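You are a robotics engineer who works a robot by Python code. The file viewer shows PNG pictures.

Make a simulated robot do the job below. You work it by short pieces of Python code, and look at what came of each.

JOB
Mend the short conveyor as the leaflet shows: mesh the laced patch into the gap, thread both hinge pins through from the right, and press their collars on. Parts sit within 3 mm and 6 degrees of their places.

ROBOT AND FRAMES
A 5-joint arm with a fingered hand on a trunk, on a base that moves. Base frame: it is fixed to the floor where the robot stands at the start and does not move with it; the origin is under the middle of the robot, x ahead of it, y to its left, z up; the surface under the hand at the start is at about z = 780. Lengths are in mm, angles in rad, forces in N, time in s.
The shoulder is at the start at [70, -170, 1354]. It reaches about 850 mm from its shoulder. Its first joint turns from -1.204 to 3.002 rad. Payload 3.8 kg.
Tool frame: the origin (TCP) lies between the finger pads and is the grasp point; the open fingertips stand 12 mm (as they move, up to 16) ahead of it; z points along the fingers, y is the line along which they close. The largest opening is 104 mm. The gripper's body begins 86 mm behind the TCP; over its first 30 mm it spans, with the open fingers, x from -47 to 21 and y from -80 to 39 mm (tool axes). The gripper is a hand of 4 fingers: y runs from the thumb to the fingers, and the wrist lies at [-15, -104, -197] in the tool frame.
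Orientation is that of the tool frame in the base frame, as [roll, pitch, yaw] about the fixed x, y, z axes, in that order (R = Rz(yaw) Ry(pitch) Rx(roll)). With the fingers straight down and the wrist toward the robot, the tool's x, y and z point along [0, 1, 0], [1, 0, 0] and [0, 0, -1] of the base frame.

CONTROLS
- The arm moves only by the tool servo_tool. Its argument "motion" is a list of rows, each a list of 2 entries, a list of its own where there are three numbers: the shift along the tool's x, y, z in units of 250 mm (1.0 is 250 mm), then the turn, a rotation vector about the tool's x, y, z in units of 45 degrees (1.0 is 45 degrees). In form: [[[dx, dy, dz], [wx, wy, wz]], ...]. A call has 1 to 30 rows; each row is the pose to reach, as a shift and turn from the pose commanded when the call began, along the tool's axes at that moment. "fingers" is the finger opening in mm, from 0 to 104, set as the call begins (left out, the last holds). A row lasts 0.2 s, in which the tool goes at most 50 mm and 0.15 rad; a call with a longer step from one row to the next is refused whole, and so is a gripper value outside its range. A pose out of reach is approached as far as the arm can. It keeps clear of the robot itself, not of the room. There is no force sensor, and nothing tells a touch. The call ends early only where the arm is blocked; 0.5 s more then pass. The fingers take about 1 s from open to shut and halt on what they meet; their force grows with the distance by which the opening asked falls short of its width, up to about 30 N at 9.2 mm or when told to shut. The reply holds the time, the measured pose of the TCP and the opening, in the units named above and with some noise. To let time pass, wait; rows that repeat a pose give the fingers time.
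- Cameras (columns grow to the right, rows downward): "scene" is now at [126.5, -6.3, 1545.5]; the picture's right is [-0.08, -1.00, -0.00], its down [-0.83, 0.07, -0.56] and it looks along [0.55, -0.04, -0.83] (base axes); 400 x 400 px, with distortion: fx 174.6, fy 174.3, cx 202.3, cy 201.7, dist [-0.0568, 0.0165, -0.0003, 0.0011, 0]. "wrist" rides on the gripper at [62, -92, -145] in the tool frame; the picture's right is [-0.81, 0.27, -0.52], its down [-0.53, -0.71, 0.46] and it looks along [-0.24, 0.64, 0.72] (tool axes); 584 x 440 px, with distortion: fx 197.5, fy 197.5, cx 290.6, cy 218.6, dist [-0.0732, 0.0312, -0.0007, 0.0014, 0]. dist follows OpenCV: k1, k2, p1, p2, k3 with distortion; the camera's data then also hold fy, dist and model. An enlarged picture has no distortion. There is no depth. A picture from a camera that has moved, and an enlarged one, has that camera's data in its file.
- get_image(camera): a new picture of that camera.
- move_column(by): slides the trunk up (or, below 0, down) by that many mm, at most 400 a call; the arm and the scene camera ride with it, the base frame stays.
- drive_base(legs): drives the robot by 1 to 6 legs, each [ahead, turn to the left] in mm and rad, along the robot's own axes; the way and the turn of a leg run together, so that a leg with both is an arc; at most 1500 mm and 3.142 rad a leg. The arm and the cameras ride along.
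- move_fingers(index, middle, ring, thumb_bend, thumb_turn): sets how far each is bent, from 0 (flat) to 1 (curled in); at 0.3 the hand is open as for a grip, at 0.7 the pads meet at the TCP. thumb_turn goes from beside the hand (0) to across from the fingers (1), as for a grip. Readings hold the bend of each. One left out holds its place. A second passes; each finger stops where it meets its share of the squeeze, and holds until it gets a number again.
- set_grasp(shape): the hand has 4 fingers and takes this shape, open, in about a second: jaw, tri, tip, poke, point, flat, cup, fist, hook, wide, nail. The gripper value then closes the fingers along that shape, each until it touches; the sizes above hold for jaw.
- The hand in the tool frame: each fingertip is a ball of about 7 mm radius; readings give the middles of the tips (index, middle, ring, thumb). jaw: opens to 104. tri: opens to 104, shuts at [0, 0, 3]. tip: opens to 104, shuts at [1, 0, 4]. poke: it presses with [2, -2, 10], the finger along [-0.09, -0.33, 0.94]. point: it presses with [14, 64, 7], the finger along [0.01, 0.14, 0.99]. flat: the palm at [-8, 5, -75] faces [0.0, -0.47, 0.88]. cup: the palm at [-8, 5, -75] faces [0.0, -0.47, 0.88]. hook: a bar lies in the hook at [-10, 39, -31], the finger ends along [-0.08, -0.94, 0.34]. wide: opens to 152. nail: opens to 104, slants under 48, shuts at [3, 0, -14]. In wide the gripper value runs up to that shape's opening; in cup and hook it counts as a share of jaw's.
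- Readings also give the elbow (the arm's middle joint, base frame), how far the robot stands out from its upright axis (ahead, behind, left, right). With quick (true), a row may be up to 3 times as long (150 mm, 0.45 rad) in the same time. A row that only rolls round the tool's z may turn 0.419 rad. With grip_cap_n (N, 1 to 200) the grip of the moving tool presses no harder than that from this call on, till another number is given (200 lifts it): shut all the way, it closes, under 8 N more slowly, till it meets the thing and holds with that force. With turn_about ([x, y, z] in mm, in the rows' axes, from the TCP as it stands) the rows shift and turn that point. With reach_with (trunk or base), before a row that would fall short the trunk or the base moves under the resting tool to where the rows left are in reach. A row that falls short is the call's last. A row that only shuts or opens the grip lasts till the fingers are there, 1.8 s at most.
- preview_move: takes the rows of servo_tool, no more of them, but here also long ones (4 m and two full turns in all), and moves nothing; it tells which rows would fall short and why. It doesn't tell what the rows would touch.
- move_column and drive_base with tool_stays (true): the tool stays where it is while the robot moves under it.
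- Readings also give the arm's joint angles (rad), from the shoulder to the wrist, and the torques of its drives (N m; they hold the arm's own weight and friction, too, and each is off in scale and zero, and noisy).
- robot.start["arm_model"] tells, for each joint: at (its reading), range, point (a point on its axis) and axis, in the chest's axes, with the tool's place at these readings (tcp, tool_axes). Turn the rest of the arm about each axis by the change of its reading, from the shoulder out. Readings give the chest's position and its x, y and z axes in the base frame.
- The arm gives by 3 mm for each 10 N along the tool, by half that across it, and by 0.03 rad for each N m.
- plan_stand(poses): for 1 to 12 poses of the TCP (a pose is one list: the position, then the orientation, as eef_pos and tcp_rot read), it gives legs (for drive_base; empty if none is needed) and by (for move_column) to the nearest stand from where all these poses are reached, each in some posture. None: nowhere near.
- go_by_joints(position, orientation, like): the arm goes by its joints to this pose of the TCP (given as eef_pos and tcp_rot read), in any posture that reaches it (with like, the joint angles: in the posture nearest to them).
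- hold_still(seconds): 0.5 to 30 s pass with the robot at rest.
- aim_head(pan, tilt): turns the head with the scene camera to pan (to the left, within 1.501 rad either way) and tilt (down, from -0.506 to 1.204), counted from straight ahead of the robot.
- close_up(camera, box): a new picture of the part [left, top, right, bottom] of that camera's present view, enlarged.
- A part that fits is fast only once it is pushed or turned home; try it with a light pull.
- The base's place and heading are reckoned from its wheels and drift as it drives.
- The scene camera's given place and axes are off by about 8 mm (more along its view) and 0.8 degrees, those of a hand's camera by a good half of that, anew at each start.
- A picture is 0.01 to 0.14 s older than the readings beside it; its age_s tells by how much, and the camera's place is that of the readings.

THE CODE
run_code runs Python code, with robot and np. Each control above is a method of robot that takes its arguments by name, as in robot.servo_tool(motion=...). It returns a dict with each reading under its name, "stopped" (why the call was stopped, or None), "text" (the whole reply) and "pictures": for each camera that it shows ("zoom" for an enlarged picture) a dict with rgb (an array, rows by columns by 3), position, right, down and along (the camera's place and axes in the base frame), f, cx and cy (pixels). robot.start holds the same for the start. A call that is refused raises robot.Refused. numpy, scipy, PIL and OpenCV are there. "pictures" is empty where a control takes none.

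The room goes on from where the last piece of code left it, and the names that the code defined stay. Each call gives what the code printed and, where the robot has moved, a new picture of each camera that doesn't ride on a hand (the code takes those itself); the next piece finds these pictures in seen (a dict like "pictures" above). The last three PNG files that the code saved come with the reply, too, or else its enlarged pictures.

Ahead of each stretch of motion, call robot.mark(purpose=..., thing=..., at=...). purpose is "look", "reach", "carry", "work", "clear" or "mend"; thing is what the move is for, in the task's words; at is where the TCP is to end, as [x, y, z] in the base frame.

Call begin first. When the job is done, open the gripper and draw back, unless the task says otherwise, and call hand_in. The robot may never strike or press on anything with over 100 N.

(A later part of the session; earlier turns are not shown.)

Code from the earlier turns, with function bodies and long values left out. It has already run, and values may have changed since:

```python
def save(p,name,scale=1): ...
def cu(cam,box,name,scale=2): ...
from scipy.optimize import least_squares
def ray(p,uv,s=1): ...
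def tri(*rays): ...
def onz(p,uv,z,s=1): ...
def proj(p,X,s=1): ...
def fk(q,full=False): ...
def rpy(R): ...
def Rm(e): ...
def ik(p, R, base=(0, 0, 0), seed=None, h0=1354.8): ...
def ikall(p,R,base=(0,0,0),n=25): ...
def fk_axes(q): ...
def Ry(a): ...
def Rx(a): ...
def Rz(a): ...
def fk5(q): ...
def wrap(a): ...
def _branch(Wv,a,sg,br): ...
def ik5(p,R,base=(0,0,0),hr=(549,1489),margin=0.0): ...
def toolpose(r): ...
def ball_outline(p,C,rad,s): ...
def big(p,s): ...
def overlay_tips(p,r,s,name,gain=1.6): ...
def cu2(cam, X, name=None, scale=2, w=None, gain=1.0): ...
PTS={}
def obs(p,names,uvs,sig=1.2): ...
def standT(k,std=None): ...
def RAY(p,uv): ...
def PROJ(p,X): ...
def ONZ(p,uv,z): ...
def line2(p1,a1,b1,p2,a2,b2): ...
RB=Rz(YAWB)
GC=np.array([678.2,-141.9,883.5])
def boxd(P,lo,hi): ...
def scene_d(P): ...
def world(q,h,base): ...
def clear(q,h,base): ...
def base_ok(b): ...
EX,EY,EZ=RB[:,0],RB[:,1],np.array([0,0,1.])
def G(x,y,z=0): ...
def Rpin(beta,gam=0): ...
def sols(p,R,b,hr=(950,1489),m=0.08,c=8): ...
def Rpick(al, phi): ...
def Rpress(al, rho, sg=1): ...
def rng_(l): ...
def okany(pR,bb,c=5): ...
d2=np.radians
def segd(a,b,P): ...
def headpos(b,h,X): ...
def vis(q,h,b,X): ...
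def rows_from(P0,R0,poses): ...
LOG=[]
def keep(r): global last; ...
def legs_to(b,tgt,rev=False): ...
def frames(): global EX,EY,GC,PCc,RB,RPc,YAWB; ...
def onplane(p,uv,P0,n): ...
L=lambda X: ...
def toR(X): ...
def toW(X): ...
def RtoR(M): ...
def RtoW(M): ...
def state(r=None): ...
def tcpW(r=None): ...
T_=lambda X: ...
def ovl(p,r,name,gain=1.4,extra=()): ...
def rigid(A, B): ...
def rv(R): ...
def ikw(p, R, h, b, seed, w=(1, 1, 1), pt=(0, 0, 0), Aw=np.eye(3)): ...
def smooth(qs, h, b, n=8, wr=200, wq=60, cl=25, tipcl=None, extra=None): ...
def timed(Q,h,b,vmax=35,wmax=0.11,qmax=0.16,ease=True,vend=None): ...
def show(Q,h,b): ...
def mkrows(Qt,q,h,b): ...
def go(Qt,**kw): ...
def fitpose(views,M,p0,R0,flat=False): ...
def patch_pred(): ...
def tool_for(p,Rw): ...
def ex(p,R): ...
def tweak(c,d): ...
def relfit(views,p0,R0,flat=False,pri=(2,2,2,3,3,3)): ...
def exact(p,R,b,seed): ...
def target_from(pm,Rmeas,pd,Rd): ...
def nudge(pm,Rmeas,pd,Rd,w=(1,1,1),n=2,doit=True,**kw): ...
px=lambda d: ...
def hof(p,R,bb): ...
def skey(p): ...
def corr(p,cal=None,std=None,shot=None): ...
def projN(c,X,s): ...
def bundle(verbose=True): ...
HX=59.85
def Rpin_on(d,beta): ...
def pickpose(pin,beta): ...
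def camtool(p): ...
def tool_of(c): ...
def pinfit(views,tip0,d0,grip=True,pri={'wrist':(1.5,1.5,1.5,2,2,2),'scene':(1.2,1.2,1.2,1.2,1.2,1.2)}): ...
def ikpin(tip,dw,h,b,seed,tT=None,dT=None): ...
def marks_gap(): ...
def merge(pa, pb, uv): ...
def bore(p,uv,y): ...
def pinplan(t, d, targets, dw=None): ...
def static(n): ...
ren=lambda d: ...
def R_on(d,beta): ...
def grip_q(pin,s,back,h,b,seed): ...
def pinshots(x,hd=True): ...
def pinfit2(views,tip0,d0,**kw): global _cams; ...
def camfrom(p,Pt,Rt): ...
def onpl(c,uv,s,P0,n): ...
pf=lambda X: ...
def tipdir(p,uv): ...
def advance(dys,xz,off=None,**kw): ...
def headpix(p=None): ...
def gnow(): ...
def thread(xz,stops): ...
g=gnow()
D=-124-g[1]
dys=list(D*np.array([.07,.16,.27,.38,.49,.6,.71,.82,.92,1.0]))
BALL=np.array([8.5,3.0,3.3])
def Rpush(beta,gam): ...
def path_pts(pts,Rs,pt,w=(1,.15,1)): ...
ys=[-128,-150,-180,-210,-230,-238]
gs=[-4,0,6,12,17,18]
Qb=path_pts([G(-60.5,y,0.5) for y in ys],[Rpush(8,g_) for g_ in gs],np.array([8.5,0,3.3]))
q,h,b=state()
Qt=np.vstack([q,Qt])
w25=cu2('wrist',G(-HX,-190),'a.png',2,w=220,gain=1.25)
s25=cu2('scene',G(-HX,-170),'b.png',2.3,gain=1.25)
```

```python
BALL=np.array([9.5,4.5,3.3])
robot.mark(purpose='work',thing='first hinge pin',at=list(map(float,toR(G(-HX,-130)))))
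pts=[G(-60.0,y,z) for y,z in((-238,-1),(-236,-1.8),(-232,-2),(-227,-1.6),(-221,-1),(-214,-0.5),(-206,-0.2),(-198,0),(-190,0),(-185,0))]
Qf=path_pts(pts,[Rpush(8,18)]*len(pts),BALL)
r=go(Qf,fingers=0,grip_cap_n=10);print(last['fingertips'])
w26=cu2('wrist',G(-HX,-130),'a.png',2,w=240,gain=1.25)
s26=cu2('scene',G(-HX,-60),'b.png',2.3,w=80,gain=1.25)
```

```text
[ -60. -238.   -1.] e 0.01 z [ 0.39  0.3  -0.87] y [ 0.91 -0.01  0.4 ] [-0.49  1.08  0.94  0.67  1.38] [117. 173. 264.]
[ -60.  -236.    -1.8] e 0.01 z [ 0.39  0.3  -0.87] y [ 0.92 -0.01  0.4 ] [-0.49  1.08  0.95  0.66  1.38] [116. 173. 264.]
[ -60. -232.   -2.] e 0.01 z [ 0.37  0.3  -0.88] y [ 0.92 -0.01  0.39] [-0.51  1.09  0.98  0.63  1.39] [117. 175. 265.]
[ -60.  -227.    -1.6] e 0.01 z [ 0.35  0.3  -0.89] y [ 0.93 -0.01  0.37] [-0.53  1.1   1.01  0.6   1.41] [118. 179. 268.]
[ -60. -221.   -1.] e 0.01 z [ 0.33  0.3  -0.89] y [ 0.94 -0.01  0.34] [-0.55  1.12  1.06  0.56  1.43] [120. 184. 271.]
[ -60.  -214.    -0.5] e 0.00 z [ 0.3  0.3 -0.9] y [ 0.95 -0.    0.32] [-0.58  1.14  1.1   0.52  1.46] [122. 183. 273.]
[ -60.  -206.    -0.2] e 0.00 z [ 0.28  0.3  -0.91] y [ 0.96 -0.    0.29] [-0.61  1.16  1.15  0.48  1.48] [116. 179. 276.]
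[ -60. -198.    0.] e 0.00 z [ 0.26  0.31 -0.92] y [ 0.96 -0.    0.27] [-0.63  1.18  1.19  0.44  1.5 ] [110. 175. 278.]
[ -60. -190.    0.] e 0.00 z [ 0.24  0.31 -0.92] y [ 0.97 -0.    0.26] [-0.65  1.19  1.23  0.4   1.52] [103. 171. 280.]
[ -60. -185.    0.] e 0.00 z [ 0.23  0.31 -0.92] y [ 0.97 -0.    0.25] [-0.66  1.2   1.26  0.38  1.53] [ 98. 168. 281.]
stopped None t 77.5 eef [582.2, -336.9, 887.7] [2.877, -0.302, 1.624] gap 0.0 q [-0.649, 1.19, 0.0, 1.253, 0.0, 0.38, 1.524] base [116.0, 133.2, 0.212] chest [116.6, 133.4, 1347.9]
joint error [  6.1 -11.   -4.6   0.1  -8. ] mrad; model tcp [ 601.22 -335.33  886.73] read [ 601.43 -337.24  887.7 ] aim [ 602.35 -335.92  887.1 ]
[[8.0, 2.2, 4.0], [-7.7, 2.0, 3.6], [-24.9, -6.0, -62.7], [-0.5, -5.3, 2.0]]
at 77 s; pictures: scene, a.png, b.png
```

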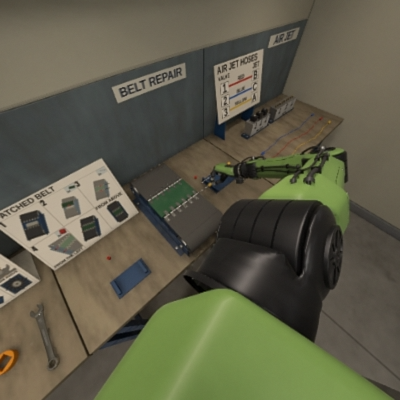

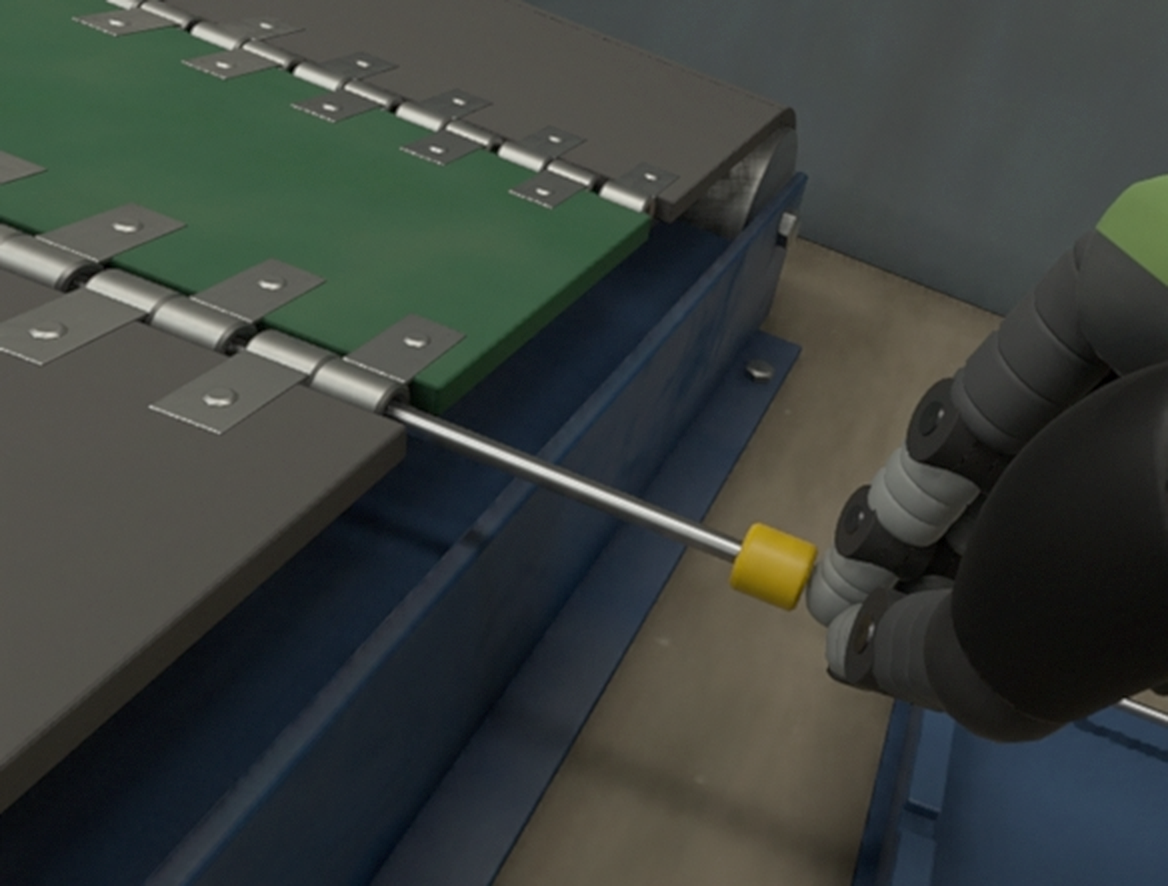

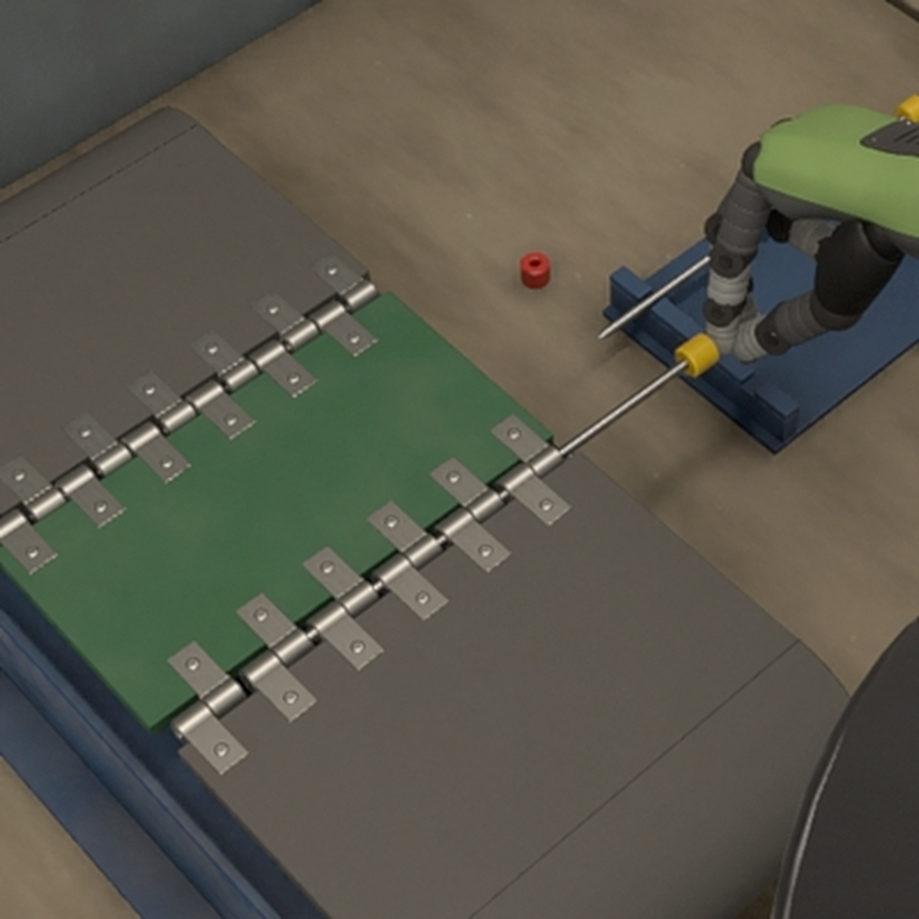

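```python
pts=[G(-59.5,y,0.5) for y in (-182,-175,-167,-159,-151,-143,-136,-131)]
Qf=path_pts(pts,[Rpush(8,18)]*len(pts),BALL)
r=go(Qf);print(last['fingertips'])
w27=cu2('wrist',G(-HX,-100),'a.png',2,w=130,gain=1.25)
s27=cu2('scene',G(-HX,0),'b.png',2.3,w=70,gain=1.25)
```

```text
[ -59.5 -182.     0.5] e 0.00 z [ 0.24  0.31 -0.92] y [ 0.97 -0.    0.26] [-0.65  1.19  1.26  0.38  1.52] [ 95. 165. 280.]
[ -59.5 -175.     0.5] e 0.00 z [ 0.23  0.31 -0.92] y [ 0.97 -0.    0.24] [-0.66  1.2   1.29  0.35  1.53] [ 89. 161. 281.]
[ -59.5 -167.     0.5] e 0.00 z [ 0.22  0.31 -0.93] y [ 0.97 -0.    0.23] [-0.67  1.21  1.33  0.31  1.54] [ 82. 157. 282.]
[ -59.5 -159.     0.5] e 0.00 z [ 0.21  0.31 -0.93] y [ 0.97 -0.    0.22] [-0.68  1.21  1.36  0.28  1.55] [ 74. 153. 283.]
[ -59.5 -151.     0.5] e 0.00 z [ 0.21  0.31 -0.93] y [ 0.98 -0.    0.22] [-0.69  1.22  1.39  0.25  1.56] [ 67. 148. 283.]
[ -59.5 -143.     0.5] e 0.00 z [ 0.2   0.31 -0.93] y [ 0.98 -0.    0.21] [-0.69  1.22  1.42  0.22  1.56] [ 60. 144. 284.]
[ -59.5 -136.     0.5] e 0.00 z [ 0.2   0.31 -0.93] y [ 0.98 -0.    0.21] [-0.69  1.22  1.45  0.2   1.56] [ 55. 140. 284.]
[ -59.5 -131.     0.5] e 0.00 z [ 0.2   0.31 -0.93] y [ 0.98 -0.    0.21] [-0.7   1.22  1.47  0.18  1.56] [ 50. 137. 284.]
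stopped None t 79.7 eef [585.3, -283.6, 888.6] [2.927, -0.312, 1.619] gap 0.0 q [-0.7, 1.23, 0.0, 1.461, 0.0, 0.192, 1.573] base [116.0, 133.2, 0.212] chest [117.3, 131.9, 1344.9]
joint error [-4.3  9.  -4.4 12.1 13.6] mrad; model tcp [ 605.16 -284.07  886.5 ] read [ 605.07 -283.97  888.6 ] aim [ 604.51 -281.97  887.77]
[[8.0, 2.2, 4.0], [-7.7, 2.0, 3.6], [-25.5, -5.0, -66.2], [-0.5, -5.3, 2.0]]
at 80 s; pictures: scene, a.png, b.png
```

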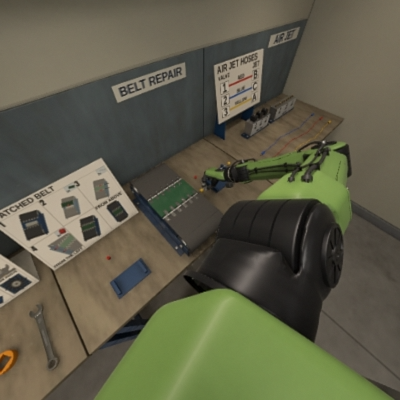

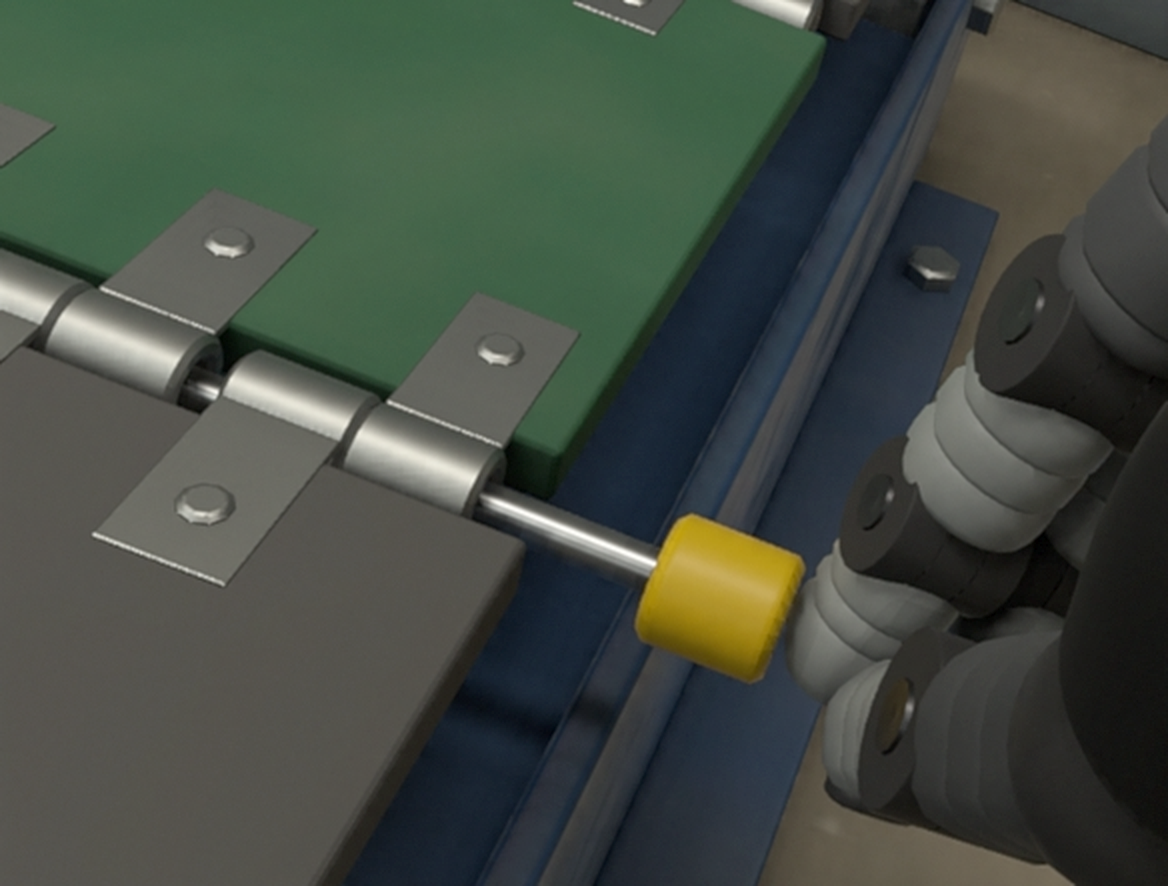

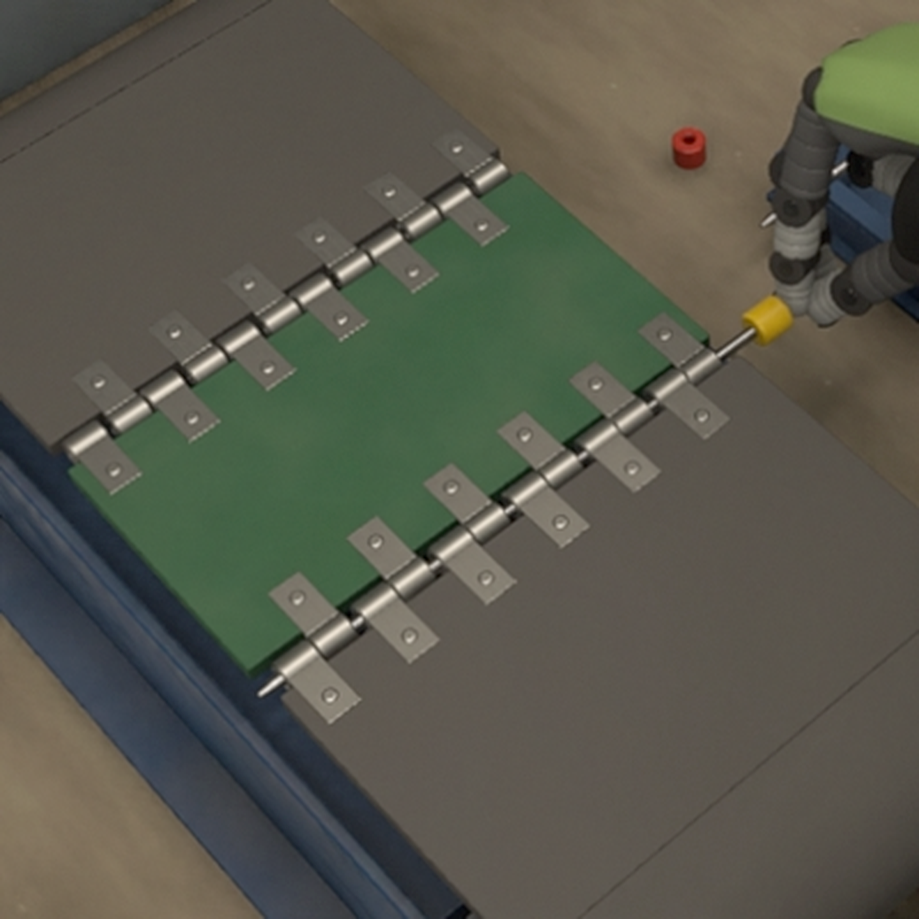

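```python
def locate(p,ob,pri=(1.5,1.5,1.5,2,2,2)):
    c=corr(p)
    f=lambda x:np.concatenate([x/np.array(pri)]+[(proj(tweak(c,x),static(n),p['s'])-uv)/1.3 for n,uv in ob.items()])
    s=least_squares(f,np.zeros(6));print('  locate rms %.2f'%np.sqrt((s.fun**2).mean()),s.x.round(1));return tweak(c,s.x)
def onaxis(c,uv,x,z=0.4):
    X,e=tri(ray(c,uv,c['s']),(G(x,0,z),EY));return round(float((X-GC)@EY),2),e[0]*2
c=locate(w27,dict(qn4=(229,242),qn5=(500,350),cn5=(205,503)))
print('head front',onaxis(c,(662,575),-HX),'rear',onaxis(c,(780,624),-HX),'belt edge',(onpl(c,(522,545),2,G(0,0,3.9),EZ)-GC)@RB)
print('head dia',np.linalg.norm(onpl(c,(697,516),2,G(-HX,-112),c['along'])-onpl(c,(648,641),2,G(-HX,-112),c['along'])),'pin dia',np.linalg.norm(onpl(c,(590,521),2,G(-HX,-104),c['along'])-onpl(c,(575,560),2,G(-HX,-104),c['along'])))
cs=locate(s27,dict(cn0=(331,696),cn1=(410,636),cn2=(487,578),cn3=(561,522),cn4=(633,468),cn5=(702,415),cf0=(99,383),cf1=(175,333),cf2=(249,285),cf3=(320,238),cf4=(390,193),cf5=(457,149)))
print('tip',onaxis(cs,(259,694),-HX),'head front',onaxis(cs,(757,329),-HX))
```

```text
locate rms 0.31 [-0.9 -0.2 -0.4 -0.3 -0.1  0.4]
head front (-112.84, 0.52) rear (-126.03, 0.8) belt edge [-67.03 -99.57   3.9 ]
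head dia 13.886079346908696 pin dia 4.321856806020929
  locate rms 0.34 [-0.7  0.8  0.5  0.4 -0.9 -1.4]
tip (103.42, 0.9) head front (-114.08, 0.38)
at 80 s; pictures: none, as the robot has not moved
```

```python
def push(dys,pt=None,dx=0,dz=0,**kw):
    pt=BALL if pt is None else pt;q,h,b=state();P,R=world(q,h,b)[:2];X0=P+R@pt;out=[];sd=q
    for i,dy in enumerate(dys):
        f=(i+1)/len(dys);sd,e,dr=ikw(X0+dy*EY+f*dx*EX+f*dz*EZ,R,h,b,sd,w=(1,.5,1),pt=pt,Aw=RB);out.append(sd)
    return go(np.array(out),**kw)
r=push([3,6.5,9.5,11.6]);print(last['fingertips'],last['joint torques'],LOG[-2]['joint torques'])
w28=cu2('wrist',G(-HX,-95),'a.png',2,w=130,gain=1.25)
s28=cu2('scene',G(-HX,0),'b.png',2.3,w=70,gain=1.25)
```

```text
stopped None t 80.9 eef [587.3, -272.3, 888.0] [2.927, -0.311, 1.618] gap 0.0 q [-0.698, 1.223, 0.0, 1.501, 0.0, 0.15, 1.564] base [116.0, 133.2, 0.212] chest [117.3, 131.9, 1344.9]
joint error [ 3.3 -2.9 -0.6 -1.9 -5. ] mrad; model tcp [ 606.31 -272.67  886.47] read [ 607.18 -272.69  888.  ] aim [ 605.52 -272.47  886.5 ]
[[8.0, 2.2, 4.0], [-7.7, 2.0, 3.6], [-25.5, -5.0, -66.2], [-0.5, -5.3, 2.0]] [2.91, 11.21, 1.21, 0.94, -0.05, 0.45, 0.08] [2.11, 11.84, 0.93, 0.65, 0.0, 0.44, -0.05]
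at 81 s; pictures: scene, a.png, b.png
```

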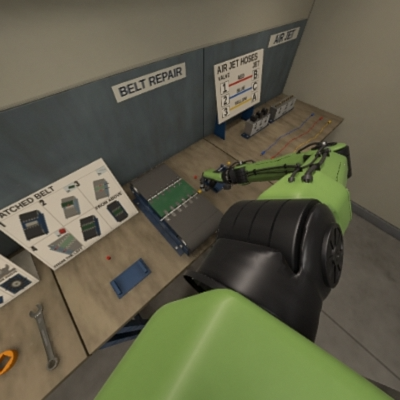

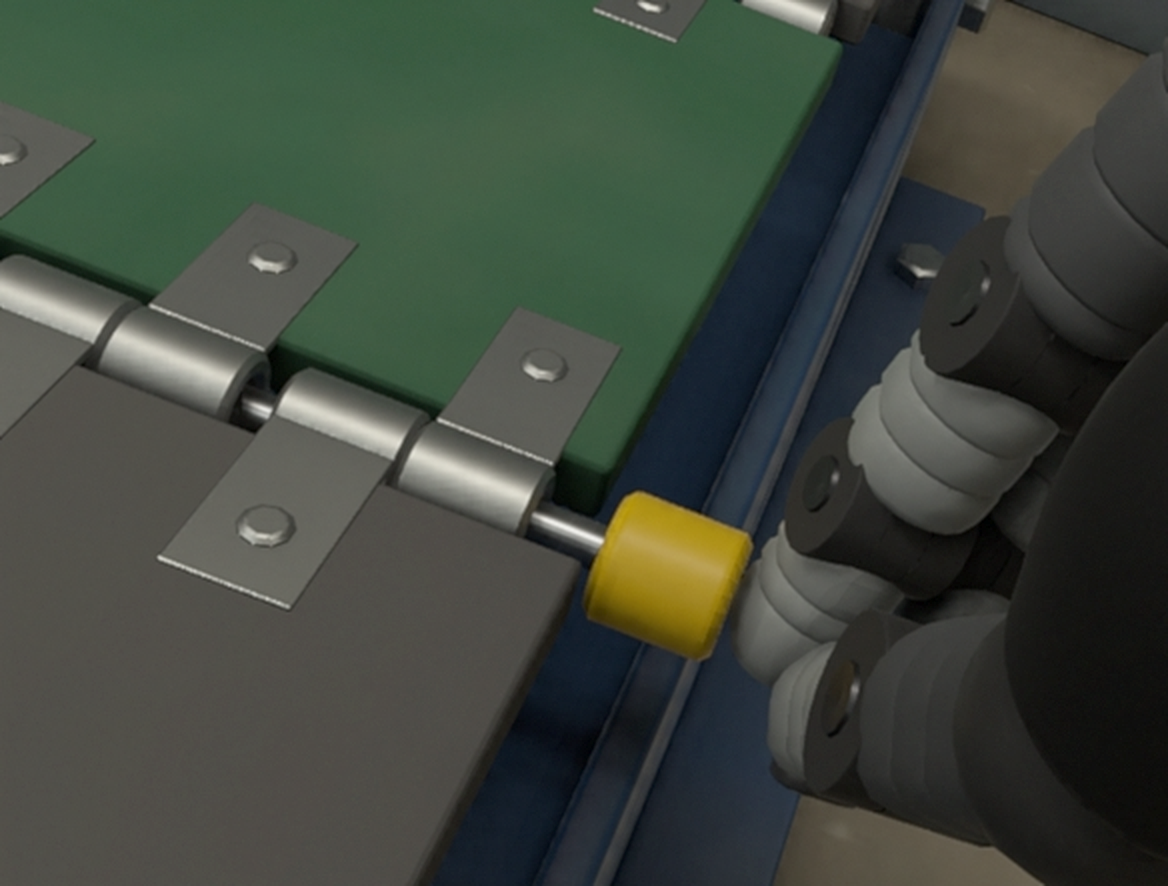

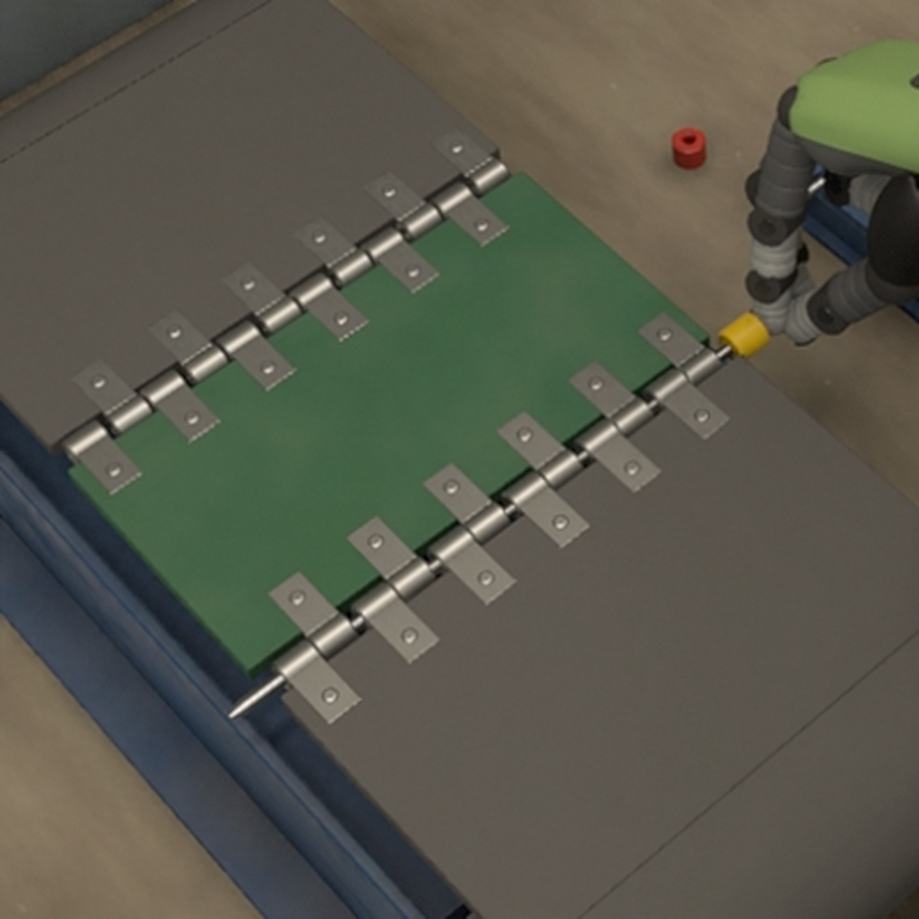

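```python
c=locate(w28,dict(qn4=(271,258),qn5=(544,365),cn5=(266,526)))
print('head front',onaxis(c,(609,553),-HX),'rear',onaxis(c,(729,600),-HX),'tip',onaxis(cs,(229,716),-HX))
r=push([1.2,2.2]);print(last['fingertips'],last['joint torques'])
w29=cu2('wrist',G(-HX,-95),'a.png',2,w=130,gain=1.25)
s29=cu2('scene',G(-HX,0),'b.png',2.3,w=70,gain=1.25)
```

```text
locate rms 0.36 [-0.2 -0.1 -0.7  0.1  0.3 -1. ]
head front (-101.34, 0.48) rear (-114.59, 0.5) tip (115.11, 0.96)
stopped None t 81.6 eef [587.2, -270.7, 888.4] [2.927, -0.311, 1.617] gap 0.0 q [-0.698, 1.225, 0.0, 1.51, 0.0, 0.141, 1.566] base [116.0, 133.2, 0.212] chest [117.2, 131.4, 1344.9]
joint error [-0.1  3.3  1.5 -1.4  3.3] mrad; model tcp [ 607.01 -270.91  887.39] read [ 607.1  -271.09  888.4 ] aim [ 606.38 -270.47  886.47]
[[8.0, 2.2, 4.0], [-7.7, 2.0, 3.6], [-25.5, -5.0, -66.2], [-0.5, -5.3, 2.0]] [2.89, 10.16, 1.37, 1.88, 0.02, 0.79, -0.04]
at 82 s; pictures: scene, a.png, b.png
```

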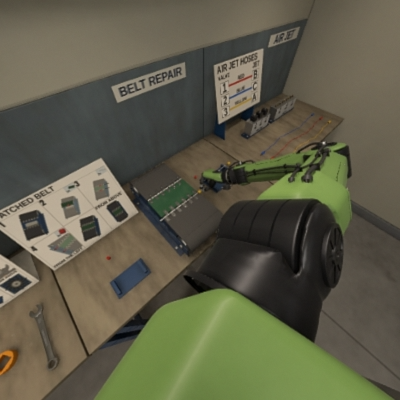

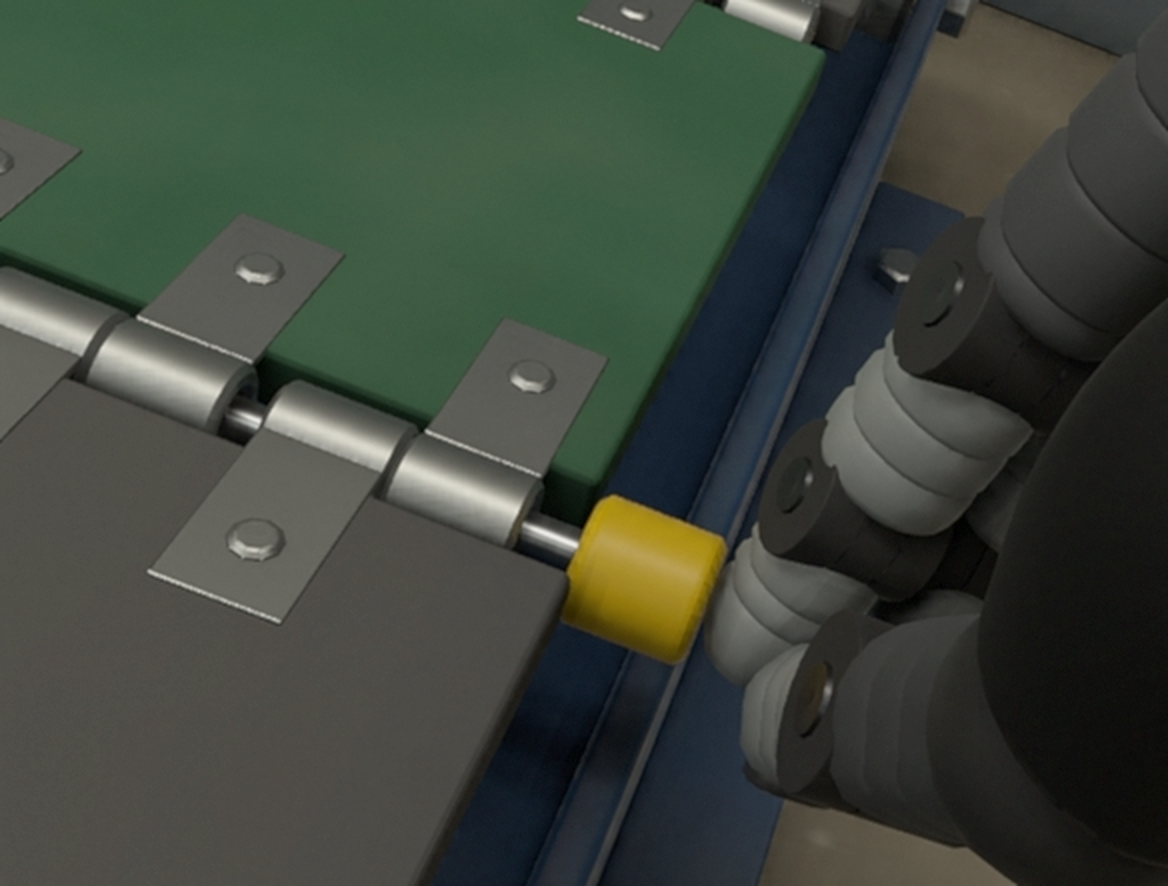

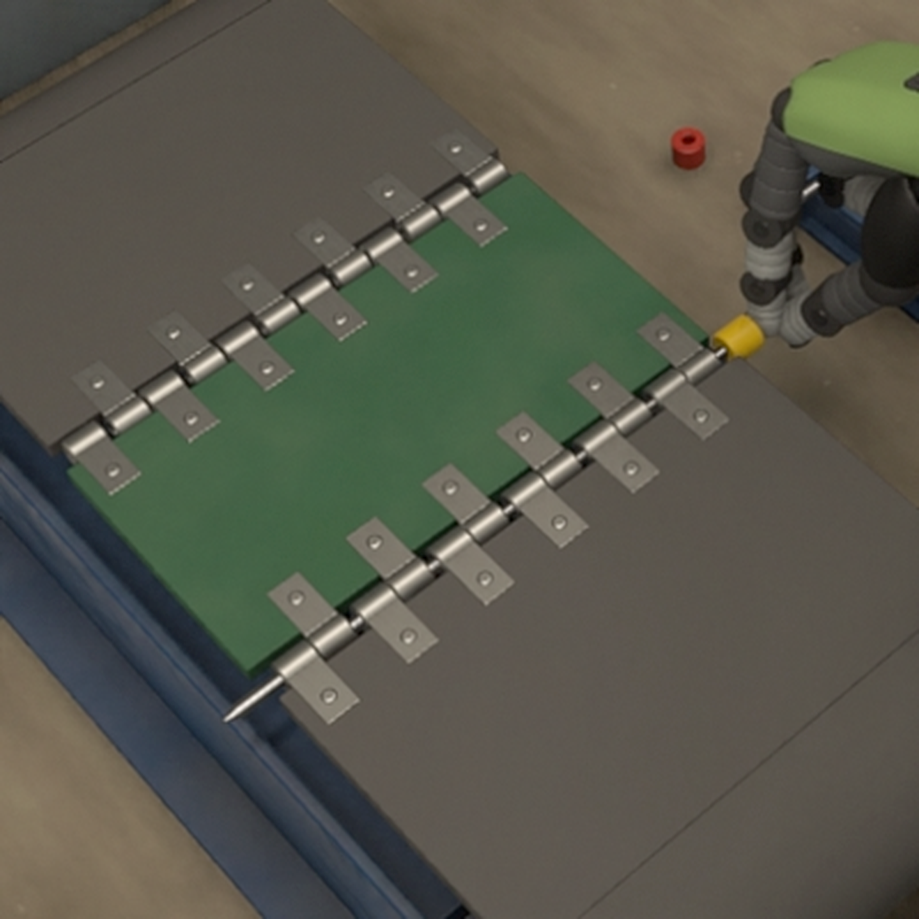

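```python
pinF=(np.r_[PTS['tipF'][:2],806.3],np.r_[PTS['headF'][:2],806.3]);print(pinF)
GRIP=134.0;PT_=np.array([0,0,2.3])
q,h,b=state();pk=pickpose(pinF,d2(15));qp,hp=exact(*pk,b,q);print(qp,hp)
P,R=world(q,h,b)[:2];q1=ikw(P-14*EY+[0,0,4],R,h,b,q)[0]
Q=np.vstack([q,smooth([q1,qp],h,b,n=5)]);Qt=timed(Q,h,b);show(Qt,h,b)
robot.mark(purpose='reach',thing='second hinge pin',at=list(map(float,toR(pk[0]))))
r=go(Qt,fingers=30)
s30=cu2('scene',G(-HX,0),'c.png',2.3,w=70,gain=1.25)
if r:
    r=keep(robot.move_column(by=float(hp+20-state()[1])))
    P,R=tcpW();line=[pinF[0]+(pinF[1]-pinF[0])*t for t in np.linspace(0,1,9)]
    w31=cu2('wrist',P+R@[30,0,15],'a.png',2,w=280);ovl(w31,last,'a.png',1.3,line+[PTS['colB']])
    s31=cu2('scene',P+[0,20,-15],'b.png',2.3);ovl(s31,last,'b.png',1.3,line+[PTS['colB']])
```

```text
(array([ 691.86, -338.87,  806.3 ]), array([ 686.41, -555.21,  806.3 ]))
[-0.67  1.56  1.01  0.39  1.7 ] 1133.8635685260256
[ 606.9 -285.8  891.8] z [ 0.19  0.31 -0.93] y [ 0.98 -0.02  0.19] q [-0.71  1.26  1.46  0.2   1.6 ] clear [ 57. 145. 288.]
[ 620.1 -310.6  905.1] z [ 0.19  0.28 -0.94] y [ 0.98 -0.02  0.19] q [-0.71  1.31  1.4   0.24  1.63] clear [ 84. 169. 294.]
[ 632.7 -334.8  919.3] z [ 0.2   0.25 -0.95] y [ 0.98 -0.01  0.2 ] q [-0.7   1.36  1.35  0.27  1.65] clear [110. 192. 298.]
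[ 644.3 -359.2  934.4] z [ 0.2   0.21 -0.96] y [ 0.98 -0.01  0.21] q [-0.7   1.4   1.29  0.29  1.67] clear [137. 216. 302.]
[ 655.1 -383.5  950.5] z [ 0.21  0.17 -0.96] y [ 0.98 -0.01  0.21] q [-0.69  1.44  1.23  0.32  1.68] clear [164. 239. 305.]
[ 665.  -407.4  967.4] z [ 0.22  0.13 -0.97] y [ 0.97 -0.01  0.22] q [-0.69  1.48  1.17  0.34  1.69] clear [191. 262. 307.]
[ 674.  -431.1  985.3] z [ 0.24  0.08 -0.97] y [ 0.97 -0.02  0.23] q [-0.68  1.51  1.11  0.36  1.7 ] clear [219. 285. 309.]
[ 682.1 -454.5 1004. ] z [ 0.25  0.03 -0.97] y [ 0.97 -0.02  0.25] q [-0.68  1.54  1.05  0.38  1.7 ] clear [246. 308. 311.]
[ 686.1 -467.1 1014.6] z [ 0.26  0.01 -0.97] y [ 0.97 -0.02  0.26] q [-0.67  1.55  1.02  0.39  1.7 ] clear [256. 320. 312.]
[ 687.9 -472.8 1019.6] z [ 0.26 -0.01 -0.97] y [ 0.97 -0.02  0.26] q [-0.67  1.56  1.01  0.39  1.7 ] clear [261. 325. 312.]
stopped None t 82.8 eef [617.3, -340.7, 925.9] [2.937, -0.229, 1.625] gap 29.6 q [-0.705, 1.379, 0.0, 1.333, 0.0, 0.271, 1.651] base [116.0, 133.2, 0.212] chest [117.5, 132.0, 1344.9]
joint error [ -31.1 -182.8  325.3 -117.1  -49.2] mrad; model tcp [ 637.   -340.8   924.43] read [ 636.49 -341.39  925.9 ] aim [ 687.89 -472.82 1019.56]
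stopped the arm was blocked; the commanded pose is now the measured one t 85.0 eef [615.6, -340.9, 796.3] [2.929, -0.227, 1.619] gap 29.7 q [-0.696, 1.363, 0.0, 1.335, 0.0, 0.262, 1.637] base [116.0, 133.2, 0.212] chest [117.2, 133.0, 1220.5]
at 85 s; pictures: scene, c.png, a.png, b.png
```

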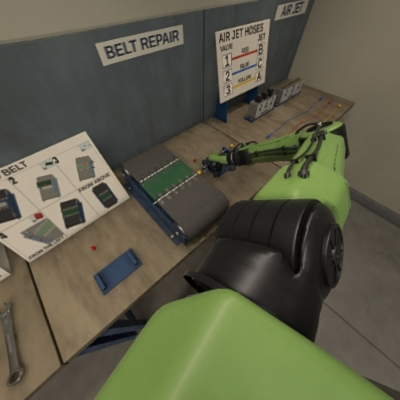

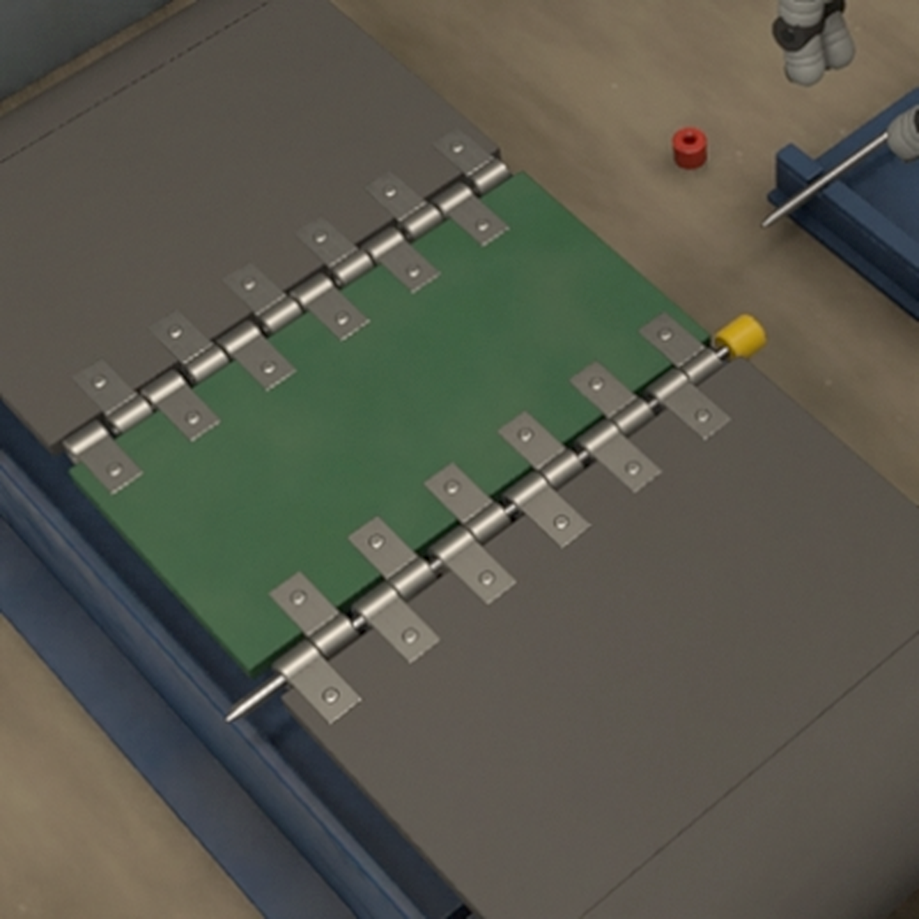

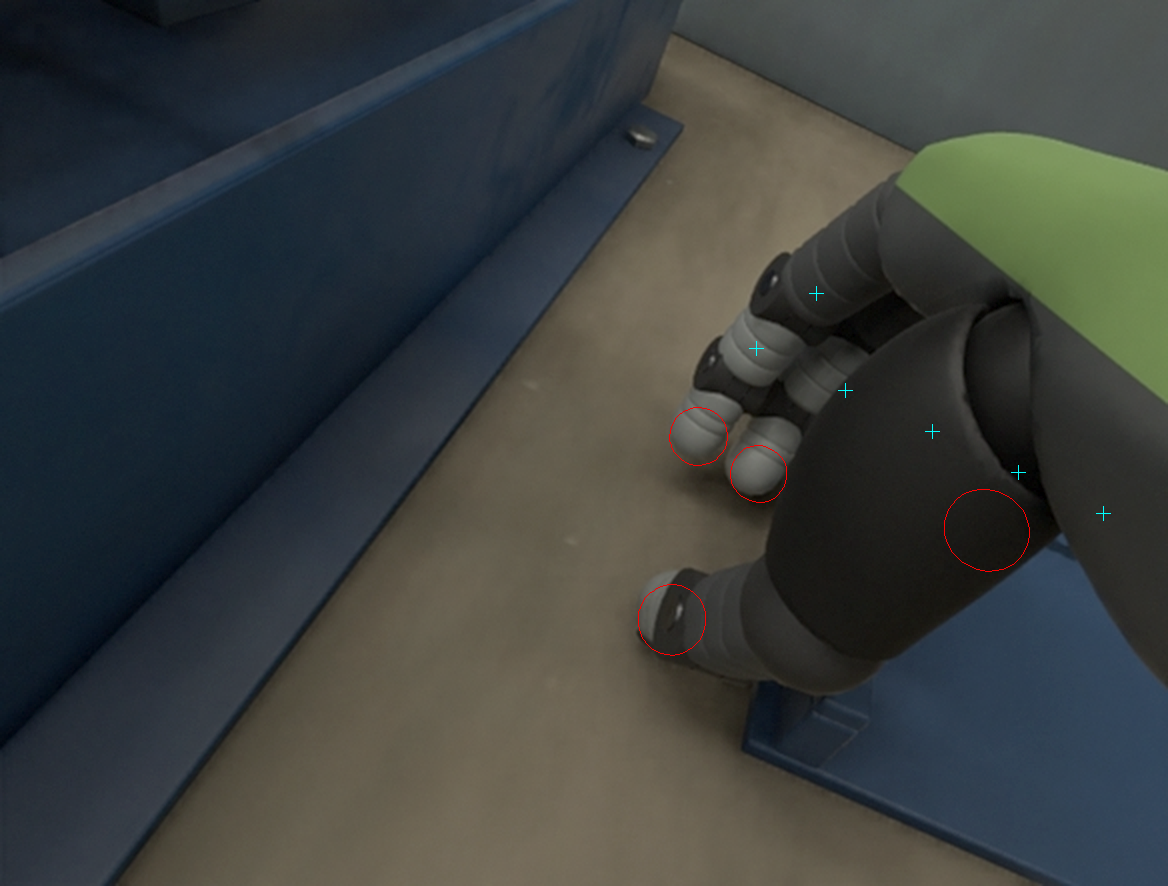

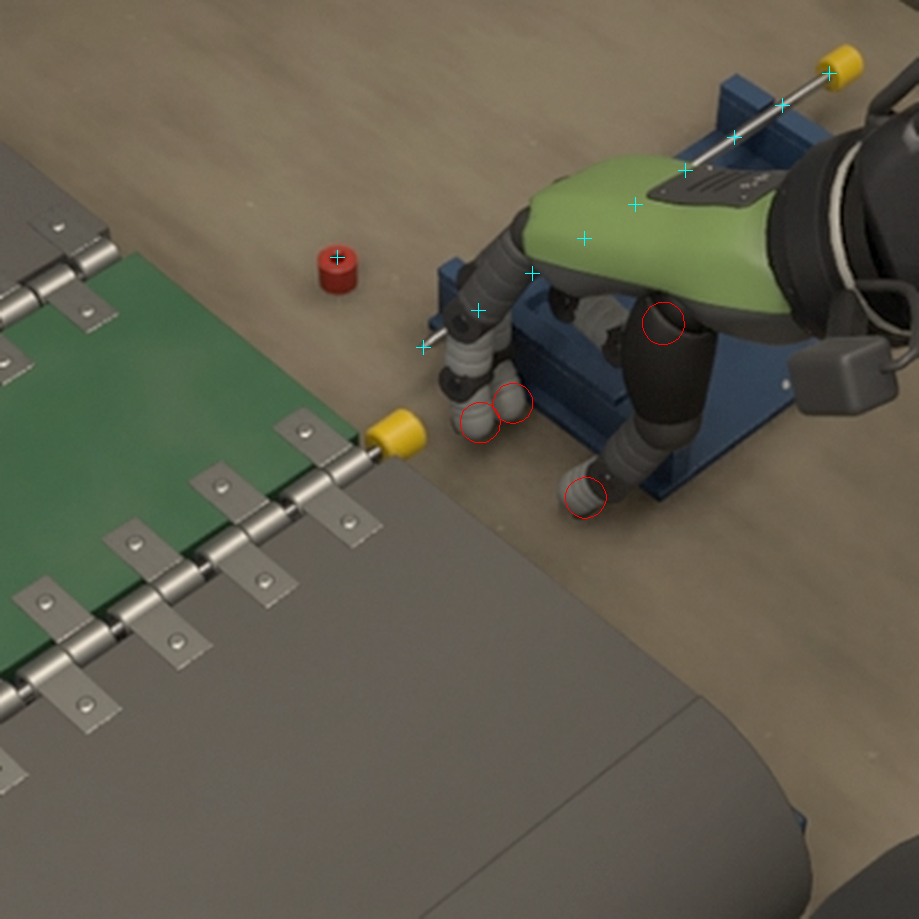

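```python
print(last['text']);print({k:v for k,v in LOG[-2].items() if k not in LOG[0]});print(LOG[-2]['joint torques'])
P,R=tcpW();print([P+R@np.array(t) for t in last['fingertips']])
```

```text
time_s: 85.0
eef_pos: [615.6, -340.9, 796.3]
tcp_rot: [2.929, -0.227, 1.619]
finger_gap: 29.7
shape: tri
bend: [0.58, 0.58, 0.95, 0.58, 1.0]
fingertips: [[9.3, 21.9, 3.7], [-9.2, 22.5, 4.1], [-25.5, -7.7, -54.8], [1.1, -23.2, 3.0]]
joint angles: [-0.696, 1.363, 0.0, 1.335, 0.0, 0.262, 1.637]
joint torques: [3.07, 12.03, 0.91, -0.31, 0.0, 0.08, 0.01]
elbow: [267.0, -349.9, 1148.4]
trunk travel left (down, up): [-673.0, 267.0]
robot x, y, heading: [116.0, 133.2, 0.212]
stands out: [441.0, 272.0, 309.0, 642.0]
chest position: [117.2, 133.0, 1220.5]
chest axes: [[0.9785, 0.2064, 0.0002], [-0.2064, 0.9785, 0.0002], [-0.0002, -0.0002, 1.0]]
head pan, tilt: [-0.977, 0.981]
stopped: the arm was blocked; the commanded pose is now the measured one
{'out of reach, approached as far as the arm can': "row 4 (row 4: the arm can't take that pose from this posture; short by 20.0 mm and 0.035 rad)", "joints allow a turn about the tool's z of": [0.0, 0.0]}
[4.4, 11.83, 1.21, -0.08, 0.01, 0.04, -0.03]
[array([ 656.62, -331.9 ,  799.37]), array([ 657.98, -349.83,  794.95]), array([ 617.1 , -378.81,  841.17]), array([ 612.65, -339.58,  788.92])]
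at 85 s; pictures: none, as the robot has not moved
```

```python
state_meas=state
QC=state_meas()[0].copy()   # commanded joints (the block reset them to the measured ones)
def state(r=None):
    q,h,b=state_meas(r);return QC.copy(),h,b
class Short(Exception): pass
def go(Qt,**kw):
    global QC
    q,h,b=state();rows=mkrows(Qt,q,h,b);pv=robot.preview_move(motion=rows)
    if 'every row is in reach' not in pv['text']: raise Short('PREVIEW '+pv['text'])
    r=keep(robot.servo_tool(motion=rows,**kw));q2,h2,b2=state_meas()
    bad=r['stopped'] or any('out of reach' in k for k in r) or np.abs(q2-Qt[-1]).max()>0.06
    if bad: QC=q2.copy();raise Short(r['text'])
    QC=np.array(Qt[-1]).copy()
    print('joint error',((q2-QC)*1000).round(1),'mrad; read - aim',tcpW()[0]-world(QC,h2,b2)[0]);return r
def column(by):
    global QC
    r=keep(robot.move_column(by=float(by)))
    if r['stopped']: QC=state_meas()[0].copy();raise Short(r['text'])
    return r
q,h,b=state();P,R=world(q,h,b)[:2]
q1=ikw(P+[0,4,25],R,h,b,q)[0];q2=ikw(P+[8,-2,60],R,h,b,q1)[0]
qp,hp=exact(*pk,b,qp)
Q=np.vstack([q,q1,smooth([q2,qp],h,b,n=4)]);Qt=timed(Q,h,b,vmax=25);show(Qt,h,b)
```

```text
[ 635.  -337.5  806.5] z [ 0.17  0.27 -0.95] y [0.98 0.02 0.18] q [-0.72  1.41  1.31  0.34  1.69] clear [ 50. 129. 302.]
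[ 637.7 -335.   827.6] z [ 0.12  0.33 -0.94] y [0.99 0.07 0.15] q [-0.74  1.47  1.26  0.47  1.76] clear [ 69. 152. 307.]
[ 642.1 -336.   852. ] z [ 0.09  0.39 -0.92] y [0.98 0.11 0.15] q [-0.74  1.52  1.2   0.62  1.82] clear [ 83. 174. 310.]
[ 649.  -353.6  860.6] z [ 0.11  0.36 -0.93] y [0.98 0.1  0.15] q [-0.73  1.53  1.15  0.63  1.82] clear [101. 184. 310.]
[ 656.9 -374.2  865.2] z [ 0.14  0.3  -0.94] y [0.98 0.08 0.17] q [-0.72  1.54  1.12  0.6   1.8 ] clear [108. 191. 311.]
[ 664.3 -394.8  870.7] z [ 0.16  0.25 -0.96] y [0.98 0.06 0.18] q [-0.72  1.55  1.09  0.57  1.78] clear [115. 199. 311.]
[ 671.2 -415.4  876.8] z [ 0.19  0.18 -0.96] y [0.98 0.04 0.2 ] q [-0.71  1.55  1.06  0.53  1.77] clear [120. 205. 311.]
[ 677.7 -435.9  883.3] z [ 0.22  0.12 -0.97] y [0.98 0.02 0.22] q [-0.7   1.56  1.04  0.49  1.75] clear [126. 212. 312.]
[ 683.6 -456.4  890.4] z [ 0.24  0.05 -0.97] y [ 0.97 -0.01  0.24] q [-0.69  1.56  1.02  0.44  1.72] clear [133. 218. 312.]
[ 686.6 -467.7  894.7] z [ 0.25  0.01 -0.97] y [ 0.97 -0.02  0.25] q [-0.68  1.56  1.01  0.41  1.71] clear [136. 221. 312.]
[ 687.9 -472.8  896.6] z [ 0.26 -0.01 -0.97] y [ 0.97 -0.02  0.26] q [-0.67  1.56  1.    0.4   1.7 ] clear [138. 222. 312.]
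at 85 s; pictures: none, as the robot has not moved
```

```python
robot.mark(purpose='mend',thing='second hinge pin',at=list(map(float,toR(pk[0]))))
r=go(Qt)
robot.mark(purpose='reach',thing='second hinge pin',at=list(map(float,toR(pk[0]))))
r=column(hp+20-state()[1])
P,R=tcpW();line=[pinF[0]+(pinF[1]-pinF[0])*t for t in np.linspace(0,1,9)]
w31=cu2('wrist',P+R@[30,0,15],'a.png',2,w=280);ovl(w31,last,'a.png',1.3,line+[PTS['colB']])
s31=cu2('scene',P+[0,20,-15],'b.png',2.3);ovl(s31,last,'b.png',1.3,line+[PTS['colB']])
print('tcp - aim',P-pk[0],np.degrees(rv(R@pk[1].T)))
```

```text
stopped None t 88.1 eef [669.6, -473.3, 896.0] [2.876, -0.001, 1.56] gap 31.3 q [-0.668, 1.559, 0.0, 0.997, 0.0, 0.401, 1.695] base [116.0, 133.2, 0.212] chest [117.5, 131.2, 1219.7]
joint error [ 6.2 -4.6 -3.5  5.8 -7.2] mrad; read - aim [-0.73  0.1   0.17]
stopped None t 89.5 eef [669.0, -472.9, 829.9] [2.874, 0.002, 1.557] gap 31.3 q [-0.668, 1.555, 0.0, 0.997, 0.0, 0.398, 1.691] base [116.0, 133.2, 0.212] chest [117.1, 132.6, 1153.8]
tcp - aim [-1.04 -1.3  21.38] [-0.12 -0.33  0.07]
at 89 s; pictures: scene, a.png, b.png
```

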